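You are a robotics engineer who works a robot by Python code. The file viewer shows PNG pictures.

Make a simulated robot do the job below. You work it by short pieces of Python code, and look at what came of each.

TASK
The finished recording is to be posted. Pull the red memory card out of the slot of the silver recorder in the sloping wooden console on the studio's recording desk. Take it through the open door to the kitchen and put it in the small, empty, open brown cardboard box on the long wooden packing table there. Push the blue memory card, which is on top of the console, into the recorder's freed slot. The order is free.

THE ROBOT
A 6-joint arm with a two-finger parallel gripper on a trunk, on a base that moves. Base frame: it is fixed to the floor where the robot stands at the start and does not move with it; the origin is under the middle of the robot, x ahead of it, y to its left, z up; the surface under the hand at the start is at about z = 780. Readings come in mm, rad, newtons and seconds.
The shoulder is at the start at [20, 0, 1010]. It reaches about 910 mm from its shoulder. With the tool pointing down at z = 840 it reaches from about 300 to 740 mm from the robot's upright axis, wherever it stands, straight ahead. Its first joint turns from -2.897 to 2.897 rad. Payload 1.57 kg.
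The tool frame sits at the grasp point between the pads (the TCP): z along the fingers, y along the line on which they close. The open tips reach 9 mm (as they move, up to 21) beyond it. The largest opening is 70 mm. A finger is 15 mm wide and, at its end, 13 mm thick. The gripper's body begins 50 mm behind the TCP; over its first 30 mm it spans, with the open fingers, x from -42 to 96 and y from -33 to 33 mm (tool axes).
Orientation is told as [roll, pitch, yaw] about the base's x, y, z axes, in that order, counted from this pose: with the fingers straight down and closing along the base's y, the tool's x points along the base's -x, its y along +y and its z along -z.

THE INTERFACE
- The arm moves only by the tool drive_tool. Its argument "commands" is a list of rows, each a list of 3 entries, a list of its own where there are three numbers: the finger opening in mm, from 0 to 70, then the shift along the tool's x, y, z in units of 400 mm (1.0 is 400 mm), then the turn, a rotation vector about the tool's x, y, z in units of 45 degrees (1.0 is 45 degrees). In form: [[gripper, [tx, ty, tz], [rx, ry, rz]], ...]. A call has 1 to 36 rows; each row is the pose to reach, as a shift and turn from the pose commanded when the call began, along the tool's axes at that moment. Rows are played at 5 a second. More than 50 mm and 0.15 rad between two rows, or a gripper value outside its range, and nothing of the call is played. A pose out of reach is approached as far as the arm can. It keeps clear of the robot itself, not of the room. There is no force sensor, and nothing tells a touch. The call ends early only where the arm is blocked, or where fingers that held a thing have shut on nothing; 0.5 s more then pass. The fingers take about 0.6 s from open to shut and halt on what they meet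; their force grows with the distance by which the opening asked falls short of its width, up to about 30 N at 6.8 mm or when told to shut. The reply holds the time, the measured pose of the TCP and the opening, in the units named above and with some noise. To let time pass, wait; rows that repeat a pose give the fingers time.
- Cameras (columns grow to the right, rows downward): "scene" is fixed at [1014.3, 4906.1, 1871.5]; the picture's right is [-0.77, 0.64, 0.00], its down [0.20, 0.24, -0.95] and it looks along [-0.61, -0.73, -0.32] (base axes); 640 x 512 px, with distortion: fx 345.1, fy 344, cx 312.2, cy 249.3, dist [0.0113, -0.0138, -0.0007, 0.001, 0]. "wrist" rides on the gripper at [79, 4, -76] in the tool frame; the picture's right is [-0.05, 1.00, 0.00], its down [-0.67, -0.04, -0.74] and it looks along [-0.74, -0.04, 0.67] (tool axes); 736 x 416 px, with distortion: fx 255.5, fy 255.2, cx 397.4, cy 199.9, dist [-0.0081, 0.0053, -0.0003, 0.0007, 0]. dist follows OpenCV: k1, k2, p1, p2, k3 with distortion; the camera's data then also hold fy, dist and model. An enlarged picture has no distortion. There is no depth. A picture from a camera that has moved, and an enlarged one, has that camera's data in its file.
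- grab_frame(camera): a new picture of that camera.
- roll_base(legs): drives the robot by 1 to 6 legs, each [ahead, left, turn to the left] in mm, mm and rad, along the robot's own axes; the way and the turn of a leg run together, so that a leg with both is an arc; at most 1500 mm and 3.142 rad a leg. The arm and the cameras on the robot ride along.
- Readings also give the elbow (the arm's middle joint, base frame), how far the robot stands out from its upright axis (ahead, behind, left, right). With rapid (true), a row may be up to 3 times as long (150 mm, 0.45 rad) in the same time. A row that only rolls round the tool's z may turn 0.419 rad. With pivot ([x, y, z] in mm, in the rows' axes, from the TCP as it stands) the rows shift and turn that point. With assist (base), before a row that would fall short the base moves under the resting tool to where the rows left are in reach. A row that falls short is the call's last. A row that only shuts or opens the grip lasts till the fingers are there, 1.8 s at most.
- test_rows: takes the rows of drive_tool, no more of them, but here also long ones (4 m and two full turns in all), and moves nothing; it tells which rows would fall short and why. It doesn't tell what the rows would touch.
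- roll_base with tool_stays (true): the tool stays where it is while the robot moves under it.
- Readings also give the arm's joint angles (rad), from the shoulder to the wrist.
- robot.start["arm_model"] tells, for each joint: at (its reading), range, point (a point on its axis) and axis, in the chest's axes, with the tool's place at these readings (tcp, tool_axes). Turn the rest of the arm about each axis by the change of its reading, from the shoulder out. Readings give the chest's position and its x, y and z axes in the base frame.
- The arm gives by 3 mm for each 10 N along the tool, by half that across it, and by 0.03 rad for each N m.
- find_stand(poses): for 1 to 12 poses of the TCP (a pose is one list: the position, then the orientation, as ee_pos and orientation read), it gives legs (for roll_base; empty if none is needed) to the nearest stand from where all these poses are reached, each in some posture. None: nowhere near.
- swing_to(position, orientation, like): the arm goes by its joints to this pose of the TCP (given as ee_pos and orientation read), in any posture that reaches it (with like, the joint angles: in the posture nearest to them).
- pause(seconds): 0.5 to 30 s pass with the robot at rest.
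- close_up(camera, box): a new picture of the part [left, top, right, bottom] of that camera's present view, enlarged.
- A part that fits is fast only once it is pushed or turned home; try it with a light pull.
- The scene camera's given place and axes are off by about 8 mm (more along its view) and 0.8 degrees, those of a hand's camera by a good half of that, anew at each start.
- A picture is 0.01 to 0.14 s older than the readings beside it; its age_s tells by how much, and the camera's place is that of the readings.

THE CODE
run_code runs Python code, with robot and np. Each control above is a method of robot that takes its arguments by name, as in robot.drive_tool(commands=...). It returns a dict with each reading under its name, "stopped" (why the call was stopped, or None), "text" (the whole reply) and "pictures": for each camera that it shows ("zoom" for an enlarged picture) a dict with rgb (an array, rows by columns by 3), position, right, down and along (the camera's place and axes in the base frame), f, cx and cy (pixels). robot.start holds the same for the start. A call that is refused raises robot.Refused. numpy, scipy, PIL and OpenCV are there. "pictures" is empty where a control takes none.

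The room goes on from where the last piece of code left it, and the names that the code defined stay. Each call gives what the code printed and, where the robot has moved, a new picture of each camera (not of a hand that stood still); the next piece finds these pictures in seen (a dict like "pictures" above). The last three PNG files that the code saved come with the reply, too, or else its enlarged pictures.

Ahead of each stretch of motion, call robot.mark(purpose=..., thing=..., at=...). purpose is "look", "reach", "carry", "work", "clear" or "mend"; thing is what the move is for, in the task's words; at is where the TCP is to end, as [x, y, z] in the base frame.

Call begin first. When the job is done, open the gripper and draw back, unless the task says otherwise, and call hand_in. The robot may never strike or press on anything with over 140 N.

Request:
begin()

```text
The code runs in /workdir/runs/start0.
time: 0.0
ee_pos: [228.9, -355.3, 1290.2]
orientation: [0.0, 0.0, -0.001]
finger_gap: 69.6
joint angles: [1.04, 0.087, 0.0, 1.264, 0.0, 1.791, -1.04]
elbow: [53.4, -62.7, 1367.5]
robot x, y, heading: [-1.5, 0.6, -0.007]
stands out: [366.0, 365.0, 319.0, 408.0]
chest position: [0.8, -0.3, 1009.1]
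chest axes: [[1.0, 0.0, -0.0005], [0.0, 1.0, 0.0004], [0.0005, -0.0004, 1.0]]
at 0 s; pictures: scene, wrist
```

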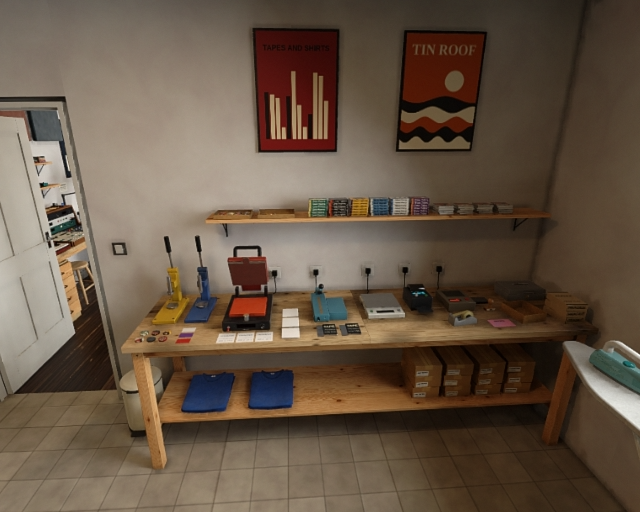

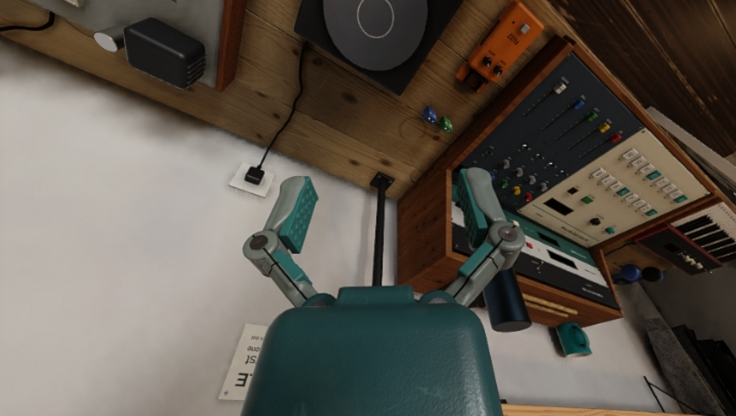

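```python
s=robot.start
for k,v in s.items():
    if k!='pictures': print(k,':',v)
for c,p in s['pictures'].items():
    print(c,{k:(v if k!='rgb' else v.shape) for k,v in p.items()})
print([m for m in dir(robot) if not m.startswith('_')])
import os; print(os.listdir('.'))
```

```text
stopped : None
text : time: 0.0
ee_pos: [228.9, -355.3, 1290.2]
orientation: [0.0, 0.0, -0.001]
finger_gap: 69.6
joint angles: [1.04, 0.087, 0.0, 1.264, 0.0, 1.791, -1.04]
elbow: [53.4, -62.7, 1367.5]
robot x, y, heading: [-1.5, 0.6, -0.007]
stands out: [366.0, 365.0, 319.0, 408.0]
chest position: [0.8, -0.3, 1009.1]
chest axes: [[1.0, 0.0, -0.0005], [0.0, 1.0, 0.0004], [0.0005, -0.0004, 1.0]]
time : 0.0
ee_pos : [228.9, -355.3, 1290.2]
orientation : [0.0, 0.0, -0.001]
finger_gap : 69.6
joint angles : [1.04, 0.087, 0.0, 1.264, 0.0, 1.791, -1.04]
elbow : [53.4, -62.7, 1367.5]
robot x, y, heading : [-1.5, 0.6, -0.007]
stands out : [366.0, 365.0, 319.0, 408.0]
chest position : [0.8, -0.3, 1009.1]
chest axes : [[1.0, 0.0, -0.0005], [0.0, 1.0, 0.0004], [0.0005, -0.0004, 1.0]]
arm_model : {'at': [1.03969, 0.08744, 0.0, 1.26327, -0.00017, 1.79088, -1.03969], 'range': [[-2.86234, 2.86234], [-1.46608, 2.05949], [0.0, 0.0], [0.03491, 2.56563], [-2.86234, 2.86234], [-2.00713, 2.00713], [-3.00197, 3.00197]], 'point': [[19.6, 0.3, -166.4], [19.5, 0.4, 1.1], [24.2, -7.7, 109.4], [54.5, -59.4, 358.6], [106.8, -148.6, 420.8], [227.1, -353.3, 474.0], [227.1, -353.3, 404.0]], 'axis': [[0.0005, -0.0004, -1.0], [0.8623, 0.5065, 0.0002], [0.0, 0.0, 0.0], [0.8623, 0.5065, 0.0002], [0.4942, -0.8414, 0.2189], [0.8623, 0.5065, 0.0002], [0.0004, -0.0004, -1.0]], 'slides': [False, False, False, False, False, False, False], 'tcp': [227.2, -353.4, 282.9], 'tool_axes': [[-1.0, 0.0001, -0.0004], [0.0001, 1.0, -0.0004],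 [0.0004, -0.0004, -1.0]]}
scene {'position': array([1014.3, 4906.1, 1871.5]), 'right': array([-0.7697,  0.6385,  0.    ]), 'down': array([ 0.202 ,  0.2435, -0.9487]), 'along': array([-0.6057, -0.7301, -0.3163]), 'f': 345.1, 'cx': 312.2, 'cy': 249.3, 'fy': 344.0, 'dist': array([ 0.0113, -0.0138, -0.0007,  0.001 ,  0.    ]), 'model': 'radial', 'age_s': 0.121, 'rgb': (512, 640, 3)}
wrist {'position': array([ 150.4, -350.9, 1367.8]), 'right': array([0.0527, 0.9986, 0.0017]), 'down': array([ 0.6667, -0.0365,  0.7444]), 'along': array([ 0.7435, -0.0382, -0.6677]), 'f': 255.5, 'cx': 397.4, 'cy': 199.9, 'fy': 255.2, 'dist': array([-0.0081,  0.0053, -0.0003,  0.0007,  0.    ]), 'model': 'radial', 'age_s': 0.117, 'rgb': (416, 736, 3)}
['Refused', 'start']
['now.json', '.link', '.new', '.mark', '.shown', 'printed.txt', 'pics']
at 0 s; pictures: none, as the robot has not moved
```

```python
from PIL import Image
import cv2
def save(rgb,name,rot=False,scale=1):
    im=Image.fromarray(np.asarray(rgb).astype(np.uint8))
    if rot: im=im.rotate(180)
    if scale!=1: im=im.resize((int(im.width*scale),int(im.height*scale)),Image.LANCZOS)
    im.save(name)
w0=s['pictures']['wrist']; sc0=s['pictures']['scene']
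save(w0['rgb'],'a.png',True,2)
r=robot.close_up(camera='wrist',box=[440,170,660,380]); print(r['text']); z=r['pictures']['zoom']; print({k:(v if k!='rgb' else v.shape) for k,v in z.items()}); z_con0=z
save(z['rgb'],'b.png',True)
r=robot.close_up(camera='scene',box=[400,250,620,380]); z=r['pictures']['zoom']; z_tab0=z
save(z['rgb'],'c.png')
```

```text
1.97 times; it has an f, cx and cy of its own
{'position': array([ 150.4, -350.9, 1367.8]), 'right': array([0.0527, 0.9986, 0.0017]), 'down': array([ 0.6667, -0.0365,  0.7444]), 'along': array([ 0.7435, -0.0382, -0.6677]), 'f': 504.0, 'cx': 66.8, 'cy': 59.0, 'age_s': 0.117, 'rgb': (416, 736, 3)}
at 0 s; pictures: a.png, b.png, c.png
```

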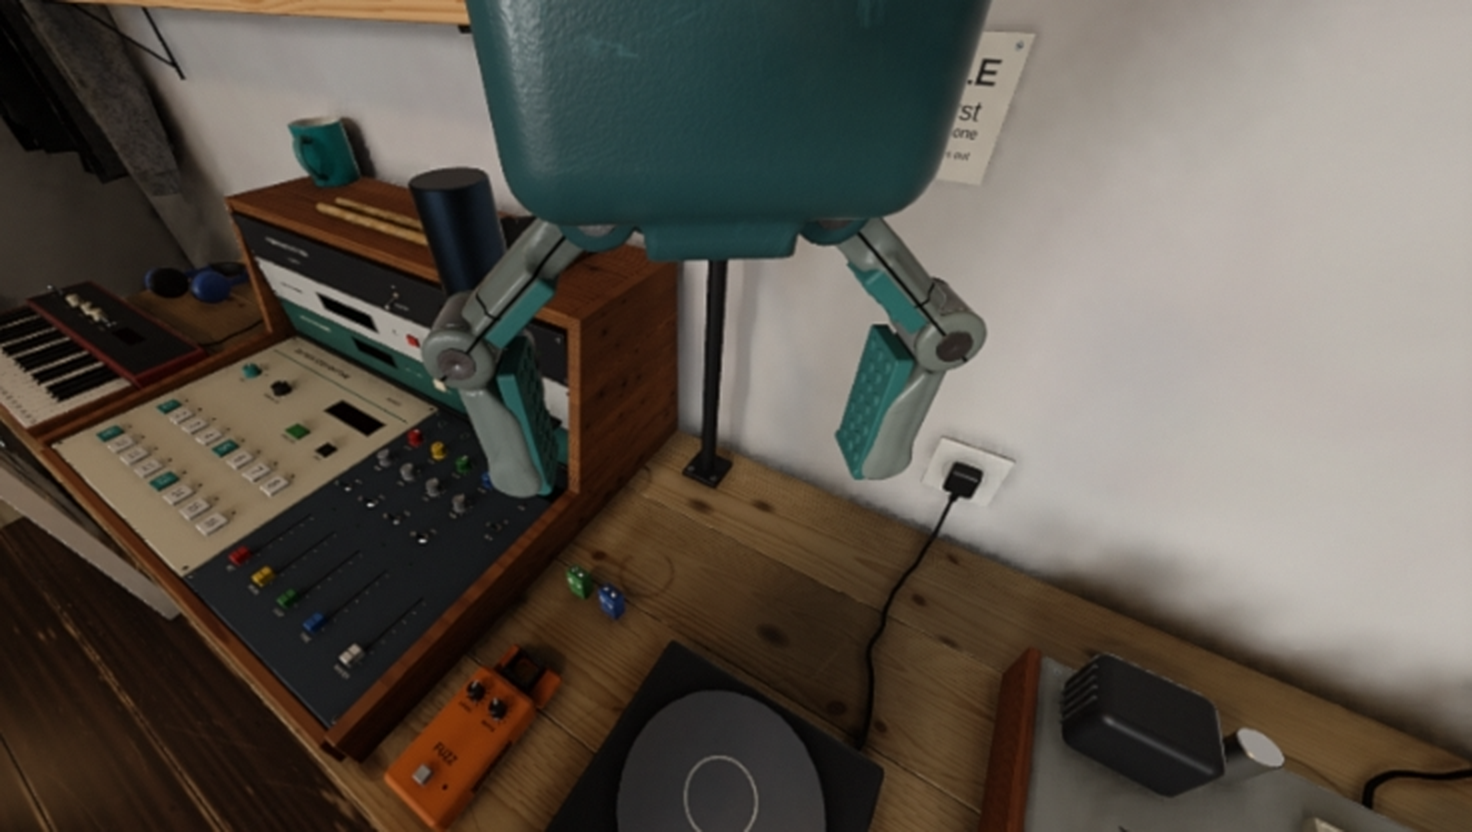

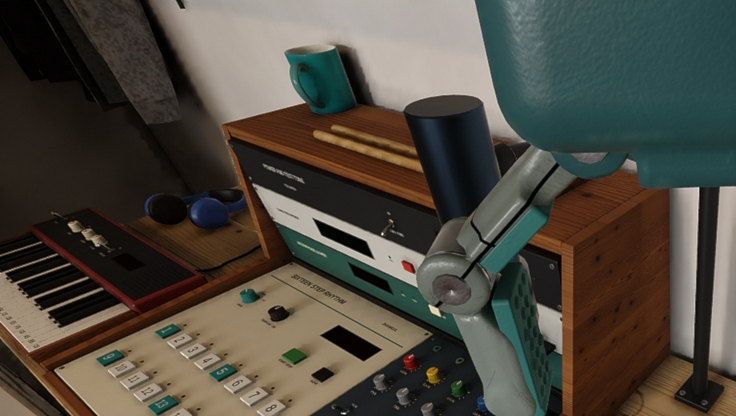

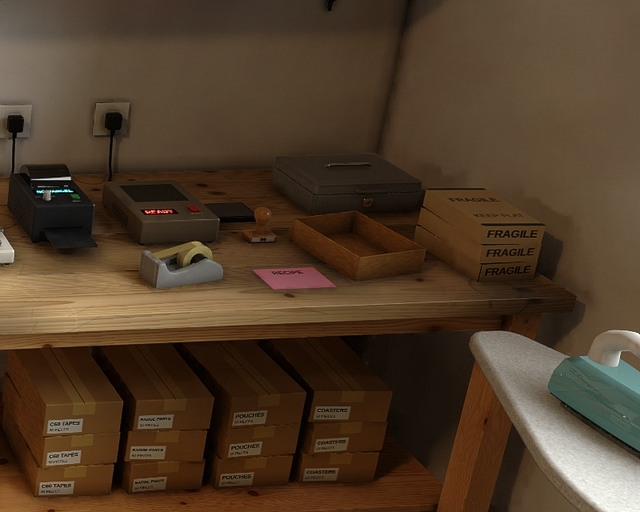

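```python
np.set_printoptions(precision=3,suppress=True,linewidth=150)
def ray(p,u,v):
    f=p['f']; fy=p.get('fy',f)
    if p.get('dist') is not None:
        K=np.array([[f,0,p['cx']],[0,fy,p['cy']],[0,0,1]])
        x,y=cv2.undistortPoints(np.array([[[u,v]]],float),K,np.array(p['dist'],float))[0,0]
    else: x=(u-p['cx'])/f; y=(v-p['cy'])/fy
    d=np.array(p['along'])+x*np.array(p['right'])+y*np.array(p['down'])
    return np.array(p['position'],float),d/np.linalg.norm(d)
def onz(p,u,v,z):
    o,d=ray(p,u,v); return o+d*(z-o[2])/d[2]
def onplane(p,u,v,P,n):
    o,d=ray(p,u,v); return o+d*((np.array(P)-o)@n)/(d@n)
def proj(p,X):
    X=np.atleast_2d(X)-p['position']
    c=np.stack([X@p['right'],X@p['down'],X@p['along']],1)
    f=p['f']; fy=p.get('fy',f)
    K=np.array([[f,0,p['cx']],[0,fy,p['cy']],[0,0,1]])
    d=np.array(p['dist'],float) if p.get('dist') is not None else np.zeros(5)
    return cv2.projectPoints(c,np.zeros(3),np.zeros(3),K,d)[0][:,0]
def tri(obs):
    A=np.zeros((3,3));b=np.zeros(3);R=[]
    for p,u,v in obs:
        o,d=ray(p,u,v);M=np.eye(3)-np.outer(d,d);A+=M;b+=M@o;R.append((o,M))
    X=np.linalg.solve(A,b); return X,np.array([np.linalg.norm(M@(X-o)) for o,M in R])
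def a2(u,v): return (735.5-u/2+0.25,415.5-v/2+0.25)
for n,(u,v),zz in [('desk wall 1',(690,435),780),('desk wall 2',(1030,580),780),('desk wall 3',(1460,740),780),('console back right',(678,432),780),('console front right',(355,765),780),('desk front',(380,828),780),('desk front 2',(330,760),780),('pole',(707,470),780)]:
    print(n,onz(w0,*a2(u,v),zz))
print()
for n,(u,v),zz in [('table leg FL',(160,468),0),('table leg FR',(551,444),0),('door right',(117,389),0),('door left',(10,393),0),('door end',(75,337),0),('bin',(137,437),0),('wall',(590,475),0),('wall',(630,510),0),('stool',(88,304),0),('desk cabinet',(78,318),0)]:
    print(n,onz(sc0,u,v,zz))
r=robot.close_up(camera='scene',box=[0,90,160,410]); z=r['pictures']['zoom']; z_door=z
save(z['rgb'],'a.png',scale=2)
r=robot.close_up(camera='scene',box=[20,170,130,330]); z=r['pictures']['zoom']; z_door2=z
save(z['rgb'],'b.png',scale=2)
save(sc0['rgb'],'c.png',scale=2)
```

```text
desk wall 1 [ 795.236 -406.797  780.   ]
desk wall 2 [ 490.529 -829.275  780.   ]
desk wall 3 [  291.418 -1157.776   780.   ]
console back right [ 804.034 -386.723  780.   ]
console front right [324.035 -37.543 780.   ]
desk front [271.123 -81.747 780.   ]
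desk front 2 [329.871 -10.642 780.   ]
pole [ 711.134 -427.809  780.   ]

table leg FL [ 734.968 3162.067    0.   ]
table leg FR [-1229.096  4574.26      0.   ]
door right [ 779.236 2259.077   -0.   ]
door left [1424.492 1791.138    0.   ]
door end [ 930.942 1196.162    0.   ]
bin [ 780.234 2838.499    0.   ]
wall [-1159.047  4797.49      0.   ]
wall [-1075.418  4997.675     0.   ]
stool [719.824 476.538   0.   ]
desk cabinet [855.752 782.791   0.   ]
at 0 s; pictures: a.png, b.png, c.png
```

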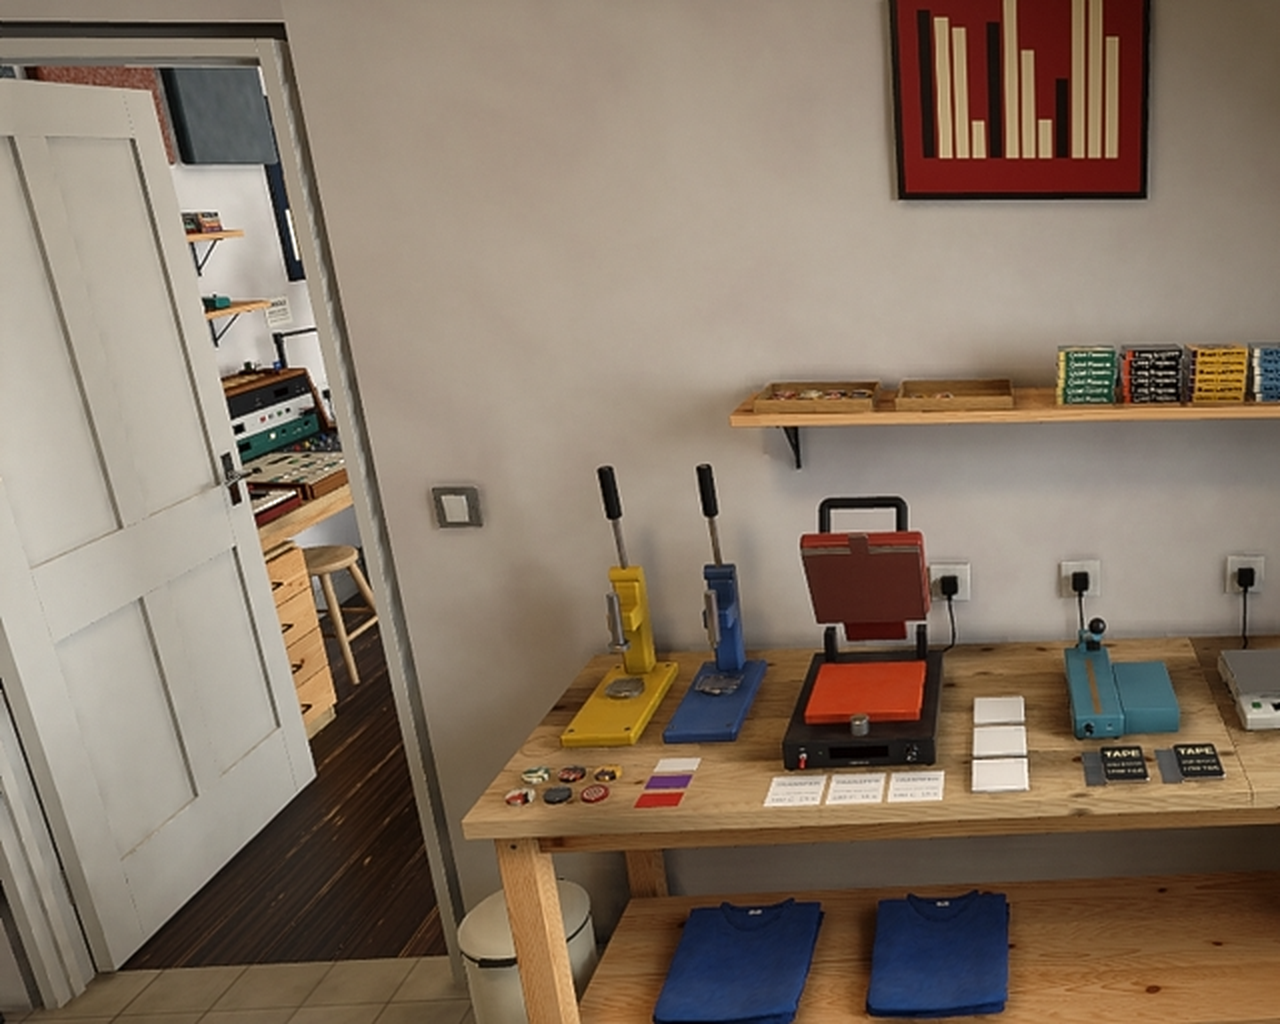

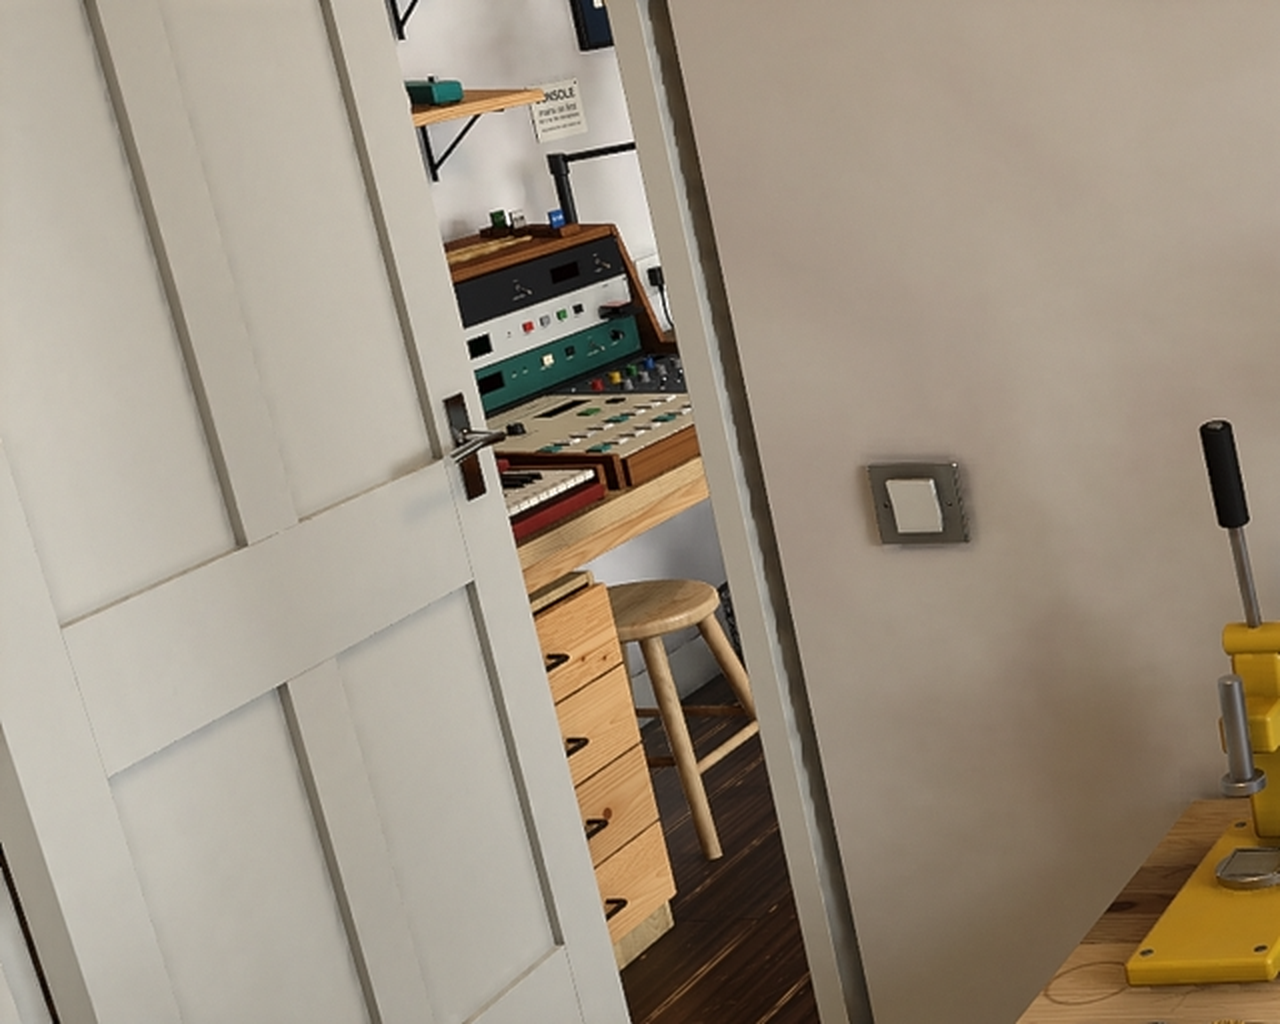

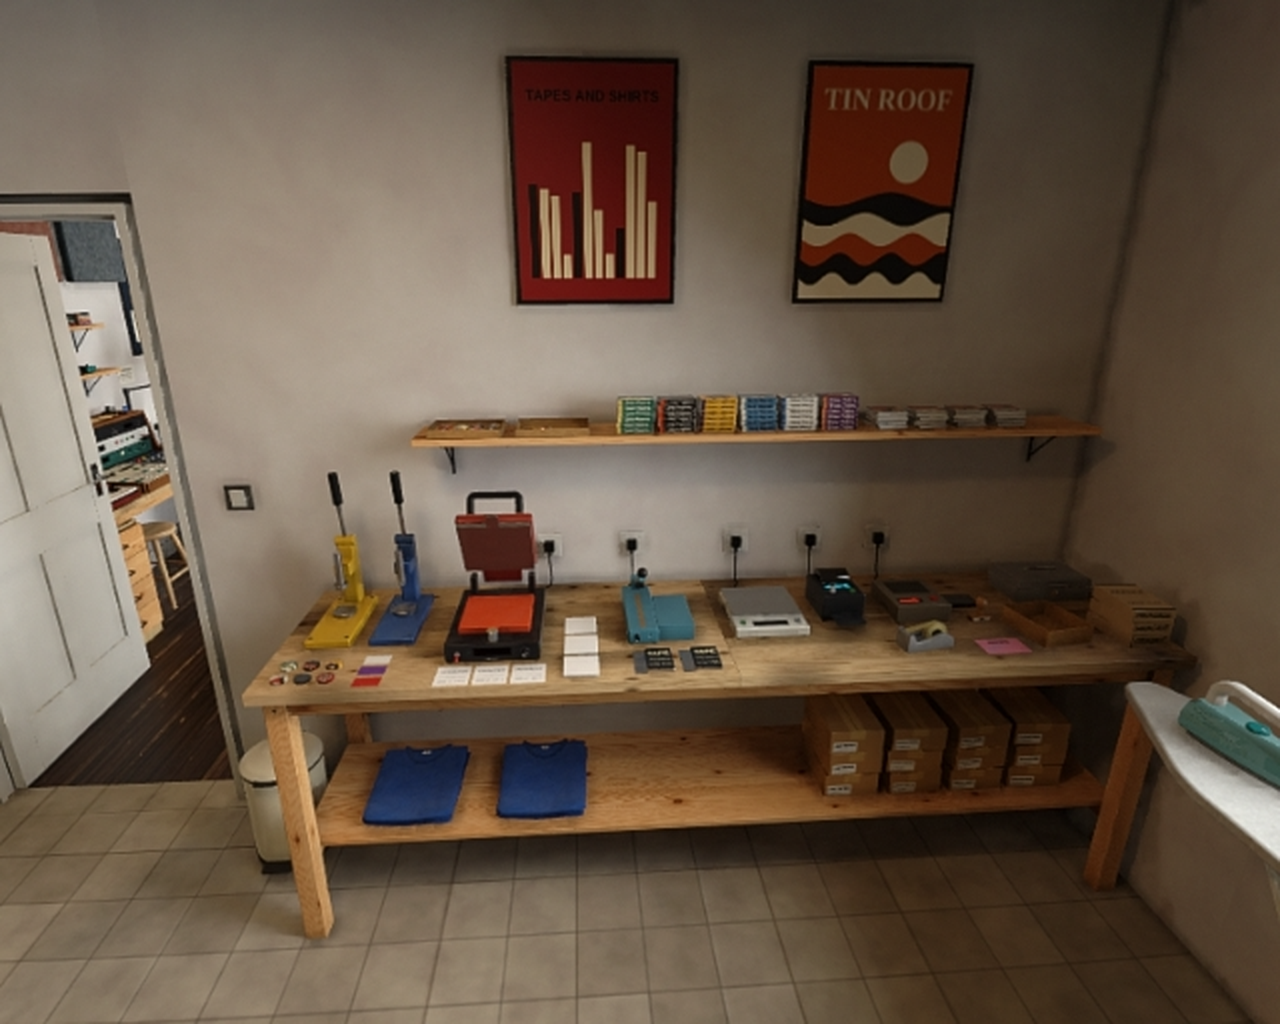

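```python
r=robot.close_up(camera='scene',box=[40,185,90,240]); z=r['pictures']['zoom']; z_con1=z; print(r['text'],z['f'],z['cx'],z['cy'])
save(z['rgb'],'a.png',scale=2)
r=robot.close_up(camera='wrist',box=[400,170,560,330]); z=r['pictures']['zoom']; z_con2=z; print(r['text'])
save(z['rgb'],'b.png',True,scale=2)
r=robot.close_up(camera='wrist',box=[540,0,736,416]); z=r['pictures']['zoom']; z_con3=z; print(r['text'])
save(z['rgb'],'c.png',True,scale=2)
```

```text
9.28 times; it has an f, cx and cy of its own 3203.2 2614.9 597.1
2.59 times; it has an f, cx and cy of its own
1.00 times; it has an f, cx and cy of its own
at 0 s; pictures: a.png, b.png, c.png
```

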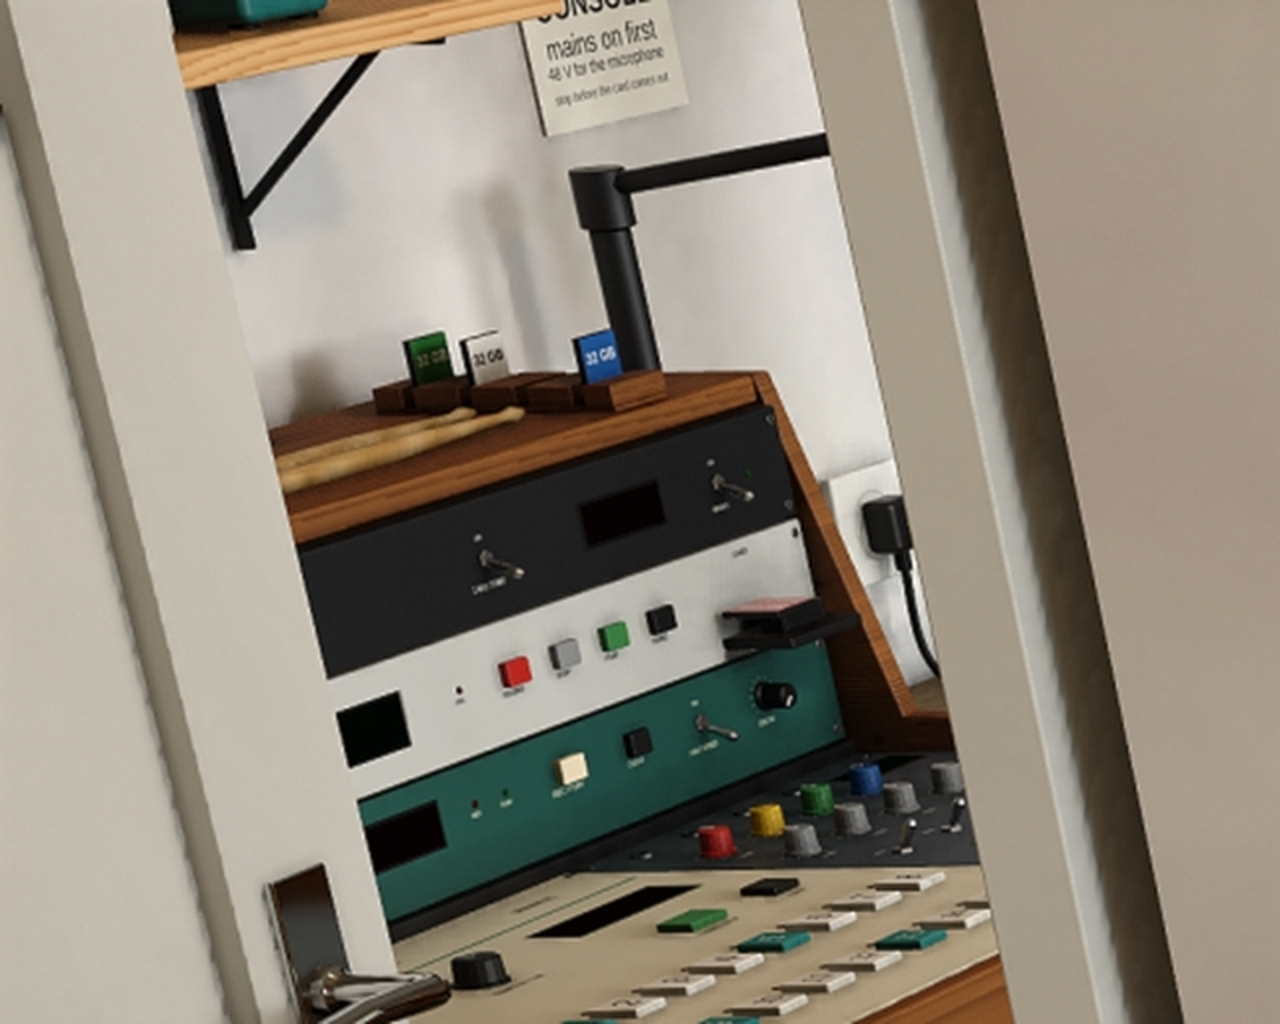

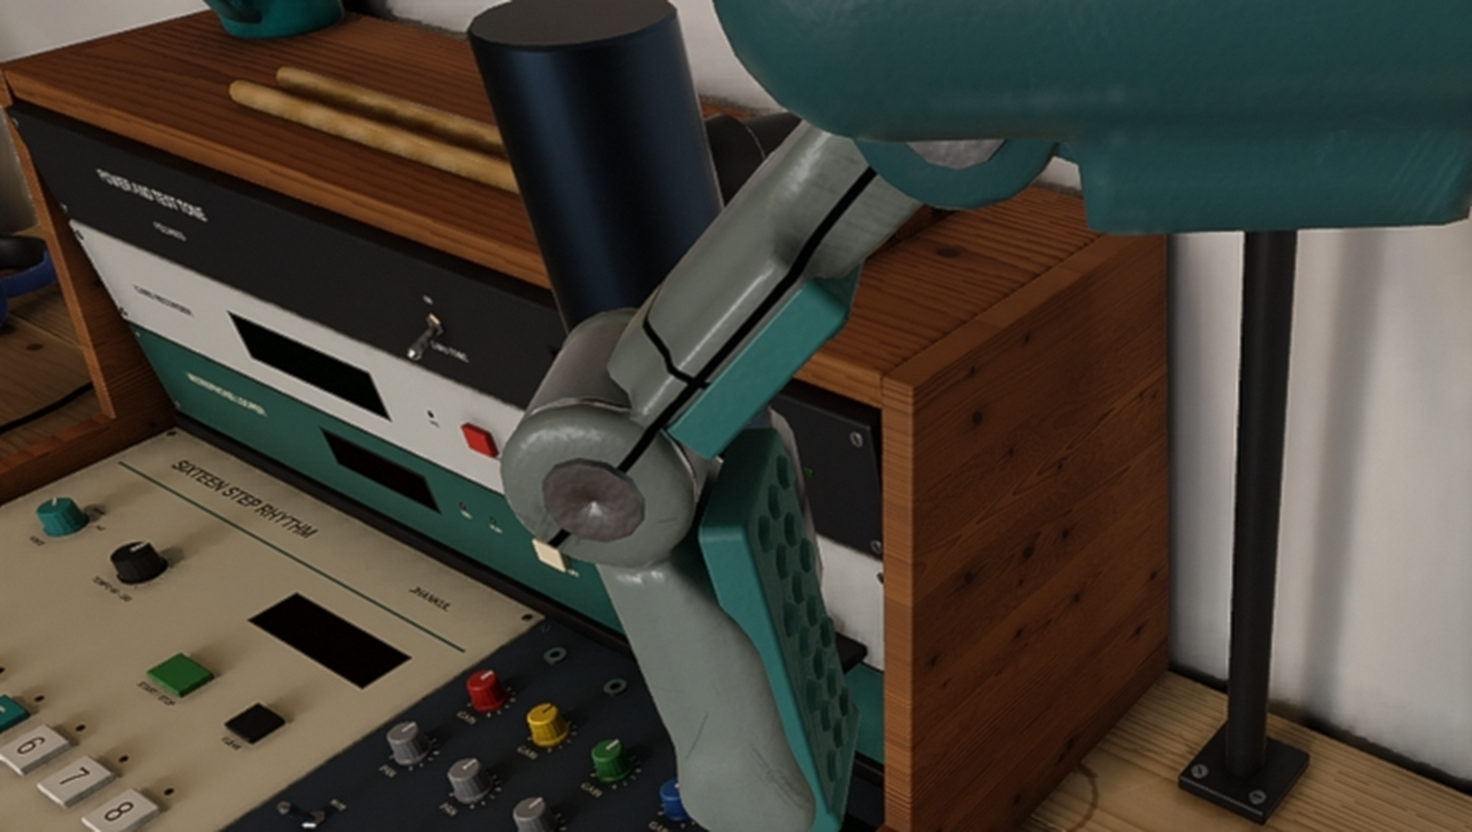

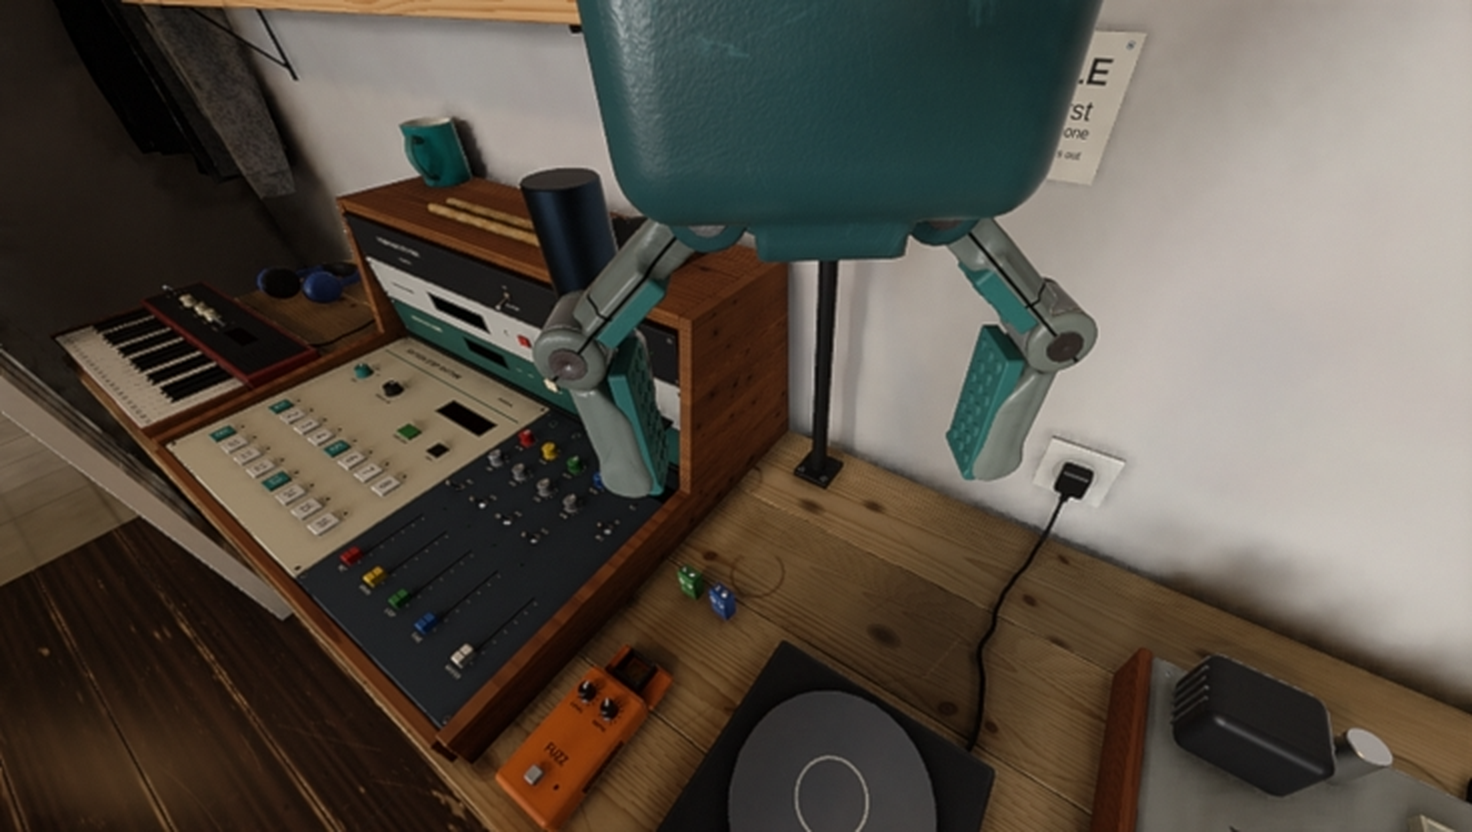

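```python
from scipy.spatial.transform import Rotation as Rot
from scipy.optimize import least_squares
def h2(u,v): return (u/2-0.25,v/2-0.25)
def r2(u,v): return (735-(u/2-0.25),415-(v/2-0.25))
pairs={'redbtn':((516,671),(479,438)),'cream':((571,768),(549,553)),'rk':((715,829),(483,680)),'yk':((765,808),(544,713)),'gk':((816,788),(607,750)),
'topFR':((768,372),(914,386)),'scr1':((769,419),(856,438)),'scr2':((789,505),(876,546)),'start':((692,917),(180,670)),'clear':((770,884),(254,720)),'tempo':((477,957),(133,553)),
'dispTR':((400,692),(370,374)),'dispBR':((412,748),(389,418)),'tog':((519,573),(413,353)),'led':((459,690),(430,414))}
def rotcam(p,rv,dp=np.zeros(3)):
    R=Rot.from_rotvec(rv).as_matrix(); q=dict(p)
    for k in('right','down','along'): q[k]=R@p[k]
    q['position']=p['position']+dp
    return q
def res(x):
    q=rotcam(z_con1,x[:3]); out=[]
    for i,(k,(a,b)) in enumerate(pairs.items()):
        X=x[3+3*i:6+3*i]
        out+=list(proj(q,X)[0]-h2(*a))+list(proj(z_con2,X)[0]-r2(*b))
    return np.r_[out,x[:3]/0.014]
x0=np.r_[np.zeros(3),np.concatenate([tri([(z_con1,*h2(*a)),(z_con2,*r2(*b))])[0] for a,b in pairs.values()])]
sol=least_squares(res,x0,x_scale=np.r_[[1e-3]*3,[1]*(len(x0)-3)]); print(np.degrees(sol.x[:3]),np.abs(sol.fun).max())
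sc_rv=sol.x[:3]
TH=np.radians(-36)
def Rz(a): return Rot.from_euler('z',a).as_matrix()
def room(X): return np.asarray(X)@Rz(TH)
def base(X): return np.asarray(X)@Rz(TH).T
P0={}
for i,k in enumerate(pairs):
    P0[k]=sol.x[3+3*i:6+3*i]; print(k,P0[k],room(P0[k]))
```

```text
[-0.494  0.467  0.579] 1.1455123466023451
redbtn [832.371  10.347 958.954] [667.321 497.626 958.954]
cream [814.747 -13.193 889.003] [666.899 468.223 889.003]
rk [749.719  19.756 845.447] [594.923 456.656 845.447]
yk [718.808 -24.591 845.539] [595.982 402.611 845.539]
gk [686.782 -68.276 845.221] [595.75  348.444 845.221]
topFR [ 650.771 -271.8   1086.49 ] [ 686.244  162.623 1086.49 ]
scr1 [ 657.346 -242.583 1058.796] [ 674.391  190.124 1058.796]
scr2 [ 656.561 -242.892 1000.818] [ 673.937  189.413 1000.818]
start [781.419 214.428 834.329] [506.144 632.782 834.329]
clear [735.052 150.066 833.82 ] [506.463 553.458 833.82 ]
tempo [892.023 293.186 844.95 ] [549.331 761.51  844.95 ]
dispTR [894.081  91.726 969.161] [669.412 599.736 969.161]
dispBR [895.225  93.873 935.984] [669.075 602.145 935.984]
tog [ 819.883   20.165 1020.775] [ 651.447  498.229 1020.775]
led [863.902  49.469 958.116] [669.834 547.81  958.116]
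at 0 s; pictures: none, as the robot has not moved
```

```python
zc=rotcam(z_con1,sc_rv)
ex=base([1,0,0]);ey=base([0,1,0]);ez=np.array([0,0,1.])
def onX(p,u,v,x): return room(onplane(p,u,v,base([x,0,0]),ex))
def onY(p,u,v,y): return room(onplane(p,u,v,base([0,y,0]),ey))
def onZ(p,u,v,z): return room(onz(p,u,v,z))
print('card root left',onX(zc,*h2(725,614),673)); print('card root right',onX(zc,*h2(765,599),673))
yl=onX(zc,*h2(725,614),673)[1]
print('card tip left',onY(zc,*h2(778,613),yl),onY(zc,*h2(781,628),yl))
print('ledge root left',onX(zc,*h2(724,641),673)); yl2=onX(zc,*h2(724,641),673)[1]; print('ledge tip',onY(zc,*h2(787,639),yl2))
for n,uv in [('holder FL',(615,412)),('holder FR',(667,397)),('holder BL',(376,414)),('stick tip',(520,419))]: print(n,onZ(zc,*h2(*uv),1086))
yh=onZ(zc,*h2(615,412),1086)[1]
for n,uv in [('holder top FL',(611,388))]: print(n,onY(zc,*h2(*uv),yh))
for n,uv in [('blue TL',(578,338)),('blue BL',(588,383)),('white TL',(466,340)),('green TL',(408,340))]: print(n,onY(zc,*h2(*uv),yh-12))
pole=room(onz(z_con2,*r2(1245,768),786)); print('pole',pole)
for n,uv in [('pole top',(596,168)),('boom start',(625,182)),('boom end',(826,146)),('boom up',(826,134)),('boom dn',(828,158))]: print(n,onY(zc,*h2(*uv),pole[1]))
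for zz in (1250,1200,1150,1100):
    print('mic top',zz,onZ(z_con2,*r2(573,22),zz),onZ(z_con2,*r2(470,35),zz),onZ(z_con2,*r2(677,10),zz))
print('cam',room(w0['position']),'tcp',room(s['ee_pos']))
print('shelf',onX(zc,*h2(555,8),700),onX(zc,*h2(245,248),878),onX(zc,*h2(207,88),878))
r=robot.close_up(camera='wrist',box=[440,270,540,345]); z=r['pictures']['zoom']; z_mic=z; print(r['text'])
save(z['rgb'],'b.png',True,scale=2)
r=robot.close_up(camera='wrist',box=[440,190,520,280]); z=r['pictures']['zoom']; z_mic2=z; print(r['text'])
save(z['rgb'],'c.png',True,scale=2)
r=robot.close_up(camera='scene',box=[62,210,80,224]); z=r['pictures']['zoom']; z_slot0=z; print(r['text'])
save(z['rgb'],'a.png',scale=2)
```

```text
card root left [673.    280.055 947.022]
card root right [673.    236.643 947.516]
card tip left [639.226 280.055 947.315] [639.374 280.055 937.233]
ledge root left [673.    286.897 930.424]
ledge tip [632.756 286.897 931.307]
holder FL [ 699.41   303.185 1086.   ]
holder FR [ 698.25   251.068 1086.   ]
holder BL [ 848.976  302.6   1086.   ]
stick tip [ 745.309  324.826 1086.   ]
holder top FL [ 698.593  303.185 1101.684]
blue TL [ 720.049  291.185 1132.306]
blue BL [ 720.05   291.185 1102.917]
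white TL [ 790.096  291.185 1131.623]
green TL [ 826.177  291.185 1131.943]
pole [827.593  70.394 786.   ]
pole top [ 827.523   70.394 1209.416]
boom start [ 810.632   70.394 1199.839]
boom end [ 674.525   70.394 1223.137]
boom up [ 672.893   70.394 1231.215]
boom dn [ 674.852   70.394 1215.041]
mic top 1250 [ 586.57   181.408 1250.   ] [ 562.155  196.277 1250.   ] [ 611.632  164.75  1250.   ]
mic top 1200 [ 696.35   341.378 1200.   ] [ 661.572  362.559 1200.   ] [ 732.048  317.65  1200.   ]
mic top 1150 [ 806.129  501.348 1150.   ] [ 760.989  528.84  1150.   ] [ 852.465  470.55  1150.   ]
mic top 1100 [ 915.909  661.318 1100.   ] [ 860.405  695.121 1100.   ] [ 972.882  623.449 1100.   ]
cam [ 327.93  -195.481 1367.8  ] tcp [ 394.024 -152.9   1290.2  ]
shelf [ 700.     274.308 1341.735] [ 878.     342.666 1200.451] [ 878.     342.704 1301.552]
5.52 times; it has an f, cx and cy of its own
4.61 times; it has an f, cx and cy of its own
15.20 times; it has an f, cx and cy of its own
at 0 s; pictures: b.png, c.png, a.png
```

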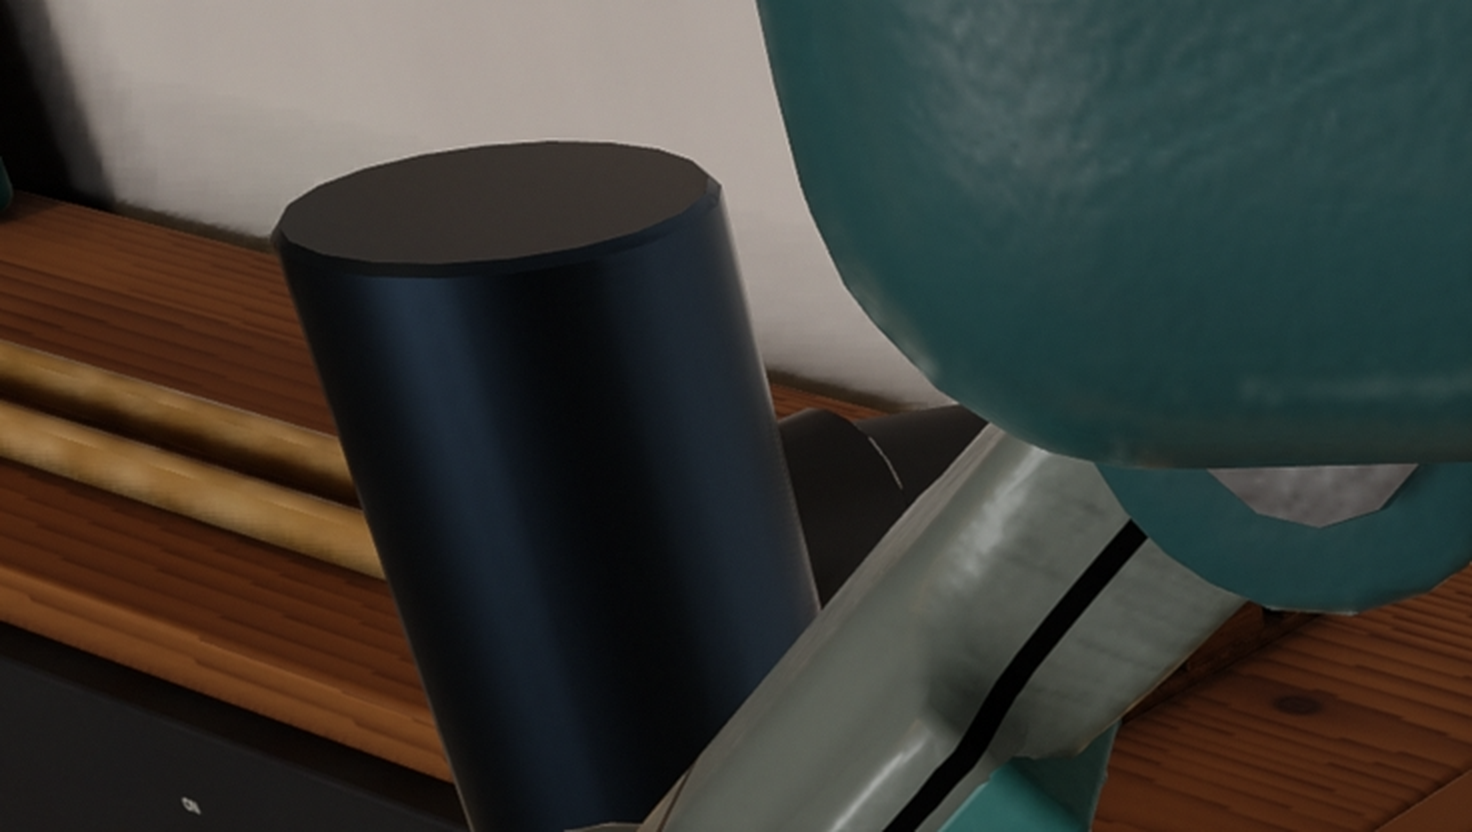

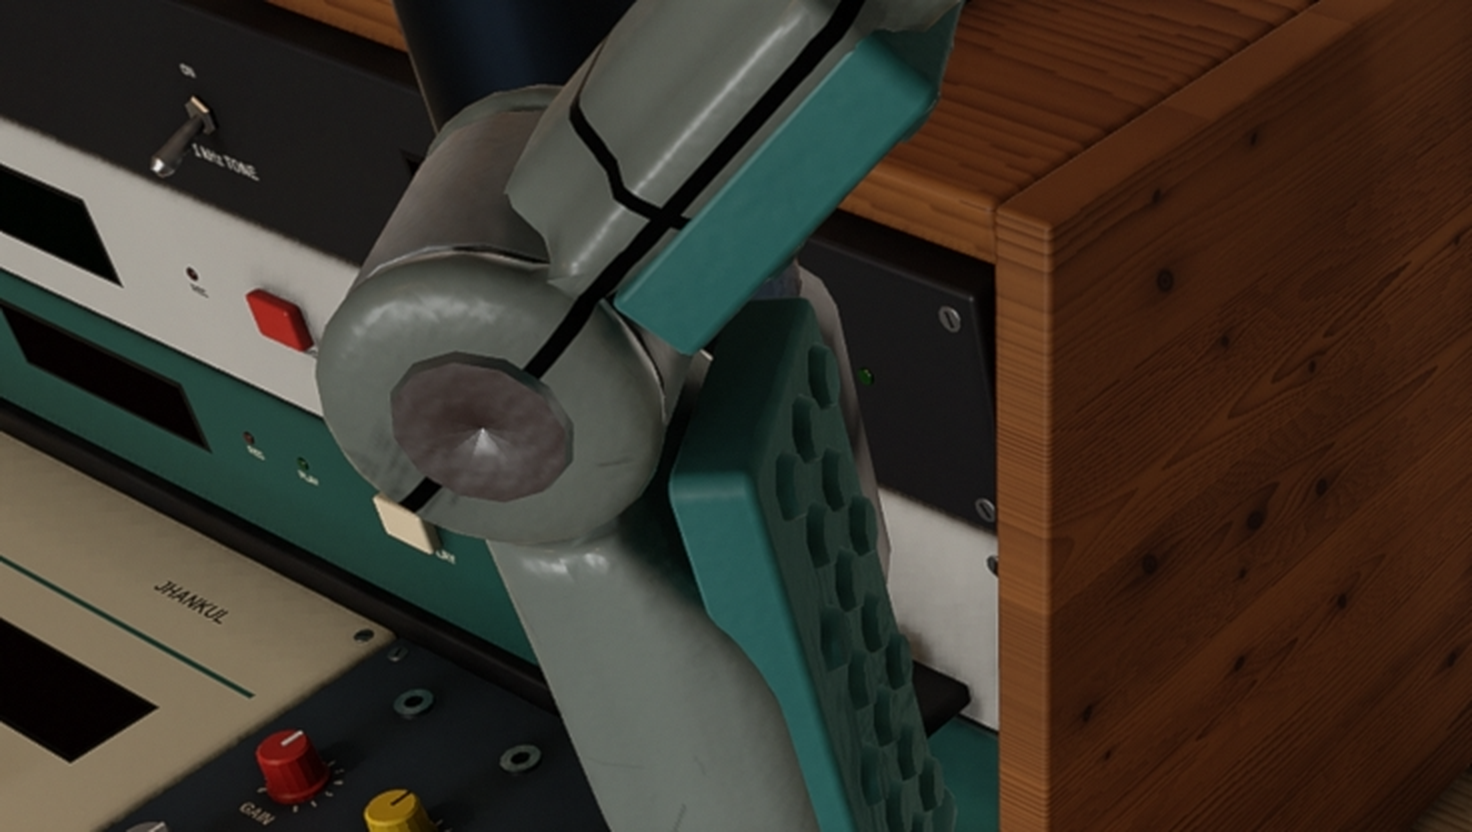

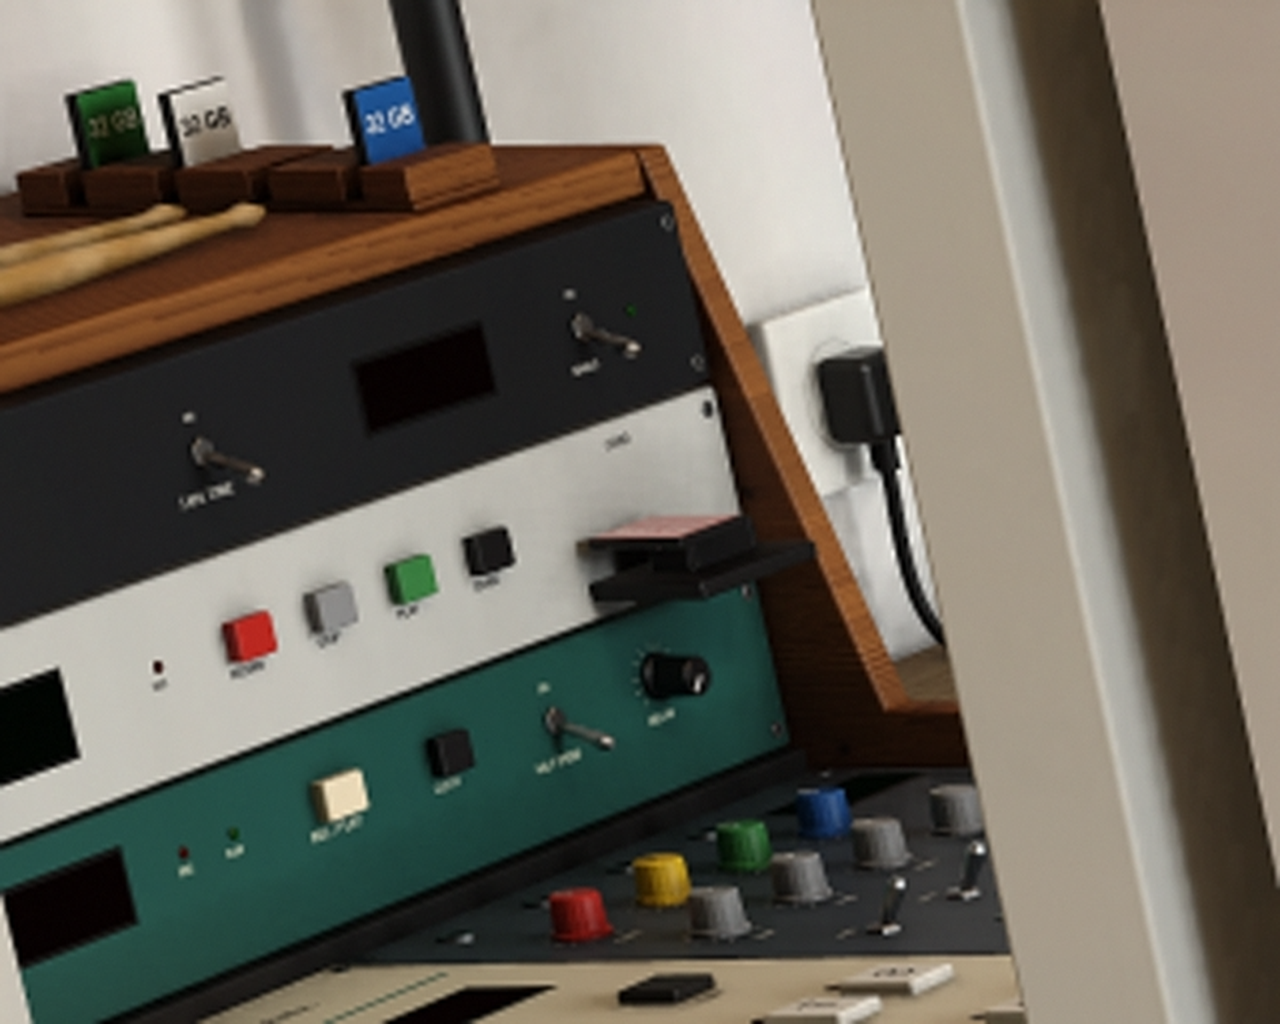

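```python
zd2=rotcam(z_door2,sc_rv); zd=rotcam(z_door,sc_rv); sc=rotcam(sc0,sc_rv)
print('bracket front',onY(zc,*h2(445,40),343))
zs=onY(zc,*h2(445,38),343)[2]
print('shelf under edge',onZ(zc,*h2(555,14),zs),onZ(zc,*h2(185,88),zs))
print('shelf wrist view',onZ(w0,*a2(465,24),zs),onZ(w0,*a2(120,5),zs))
print('stool leg',onZ(zd2,*h2(714,857),0),'cab',onZ(zd2,*h2(672,925),0))
print('door leaf end',onZ(zd,*h2(316,778),0),'hinge',onZ(zd,*h2(115,970),0),'thr right',onZ(zd,*h2(447,957),0),'jamb',onZ(zd,*h2(456,992),0))
print('door leaf wrist',onZ(z_con3,*r2(283,619),0),onZ(z_con3,*r2(294,612),0),onZ(z_con3,*r2(140,515),0),onZ(z_con3,*r2(0,588),0))
am=s['arm_model']; IDX=[0,1,3,4,5,6]
AT=np.array(am['at']);PT=np.array(am['point']);AX=np.array(am['axis']);RG=np.array(am['range'])
def fk(q,full=False):
    R=np.eye(3);t=np.zeros(3);pts=[]
    for i in IDX:
        pts.append(R@PT[i]+t)
        a=AX[i]/np.linalg.norm(AX[i]);Ri=Rot.from_rotvec(a*(q[i]-AT[i])).as_matrix()
        t=R@(PT[i]-Ri@PT[i])+t;R=R@Ri
    p=R@np.array(am['tcp'])+t;Rt=R@np.array(am['tool_axes']).T
    return (p,Rt,np.array(pts)) if full else (p,Rt)
R0=np.diag([-1.,1,-1])
def ori2R(o): return Rot.from_euler('xyz',o).as_matrix()@R0
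def R2ori(R): return Rot.from_matrix(R@R0).as_euler('xyz')
def chest(r): return np.array(r['chest position']),np.array(r['chest axes']).T
def ik(p,R,q0,ch):
    cp,cR=ch;pl=cR.T@(p-cp);Rl=cR.T@R
    def f(x):
        q=np.zeros(7);q[IDX]=x;a,b=fk(q);return np.r_[a-pl,200*Rot.from_matrix(b@Rl.T).as_rotvec()]
    so=least_squares(f,np.array(q0)[IDX]);q=np.zeros(7);q[IDX]=so.x;return q,np.linalg.norm(so.fun)
def Rtool(phi,camup,yaw=0):
    # fingers toward the wall, phi deg below level
    ph=np.radians(phi);zt=np.array([np.cos(ph),0,-np.sin(ph)]);xt=np.array([np.sin(ph),0,np.cos(ph)])*(1 if camup else -1)
    return Rz(TH+yaw)@np.stack([xt,np.cross(zt,xt),zt],1)
ch0=chest(s);q0=np.array(s['joint angles'])
print(fk(q0)[0]+ch0[0])
for nm,p,ph,cu in [('slot',[640,258,945],20,1),('slot',[640,258,945],10,1),('preslot',[540,258,975],20,1),('slot',[640,258,945],35,0),('hold',[718,275,1135],55,1),('hold',[718,275,1135],70,0)]:
    for g in ([0.2,.5,0,1.5,0.5,-.5,0],[0.2,.5,0,1.5,1.5,.5,1.5],[0.2,.5,0,1.5,-1.5,.5,-1.5]):
        q,e=ik(base(p),Rtool(ph,cu),g,ch0);print(nm,ph,cu,q,round(e,1))
```

```text
bracket front [ 726.825  343.    1330.664]
shelf under edge [ 732.001  225.89  1331.913] [ 734.378  567.01  1331.913]
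shelf wrist view [ 759.865  336.877 1331.913] [ 720.557 1070.599 1331.913]
stool leg [397.489 729.771   0.   ] cab [323.764 994.103   0.   ]
door leaf end [ 152.365 1399.625    0.   ] hinge [ 121.107 2263.219    0.   ] thr right [-657.896 2259.336   -0.   ] jamb [-736.683 2382.28     0.   ]
door leaf wrist [ 152.071 1406.438    0.   ] [ 178.754 1404.677    0.   ] [  51.575 2253.369    0.   ] [-267.313 2235.731    0.   ]
[ 227.815 -353.574 1291.932]
slot 20 1 [ 0.122  0.678  0.     1.798  0.807 -0.682  2.647] 0.0
slot 20 1 [ 0.122  0.678  0.     1.798  0.807 -0.682  2.647] 0.0
slot 20 1 [ 0.122  0.678  0.     1.798 -2.334  0.682 -0.495] 0.0
slot 10 1 [ 0.114  0.73   0.     1.823  0.666 -0.901  2.786] 0.0
slot 10 1 [ 0.114  0.73   0.     1.823  0.666 -0.901  2.786] 0.0
slot 10 1 [ 0.114  0.73   0.     1.823 -2.476  0.902 -0.356] 0.0
preslot 20 1 [ 0.008  0.458  0.     2.101  0.882 -0.787  2.672] 0.0
preslot 20 1 [ 0.008  0.458  0.     2.101  0.882 -0.787  2.672] 0.0
preslot 20 1 [ 0.007  0.458  0.     2.101 -2.259  0.787 -0.469] 0.0
slot 35 0 [ 0.143  0.638  0.     1.711  1.315 -0.406 -1.   ] 0.0
slot 35 0 [ 0.143  0.638  0.     1.71  -1.826  0.406  2.14 ] 0.0
slot 35 0 [ 0.143  0.638  0.     1.71  -1.826  0.406 -4.143] 0.0
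hold 55 1 [ 0.21   0.836  0.     0.654  2.876 -1.097  0.472] 0.0
hold 55 1 [ 0.21   0.836  0.     0.654  2.876 -1.097  0.472] 0.0
hold 55 1 [ 0.21   0.837  0.     0.653 -0.265  1.097 -2.67 ] 0.0
hold 70 0 [ 0.236  1.049  0.     0.21  -0.132  1.486  0.372] 20.8
hold 70 0 [ 0.236  1.049  0.     0.21  -0.132  1.486  0.372] 20.8
hold 70 0 [ 0.236  1.049  0.     0.21  -0.132  1.486  0.372] 20.8
at 0 s; pictures: none, as the robot has not moved
```

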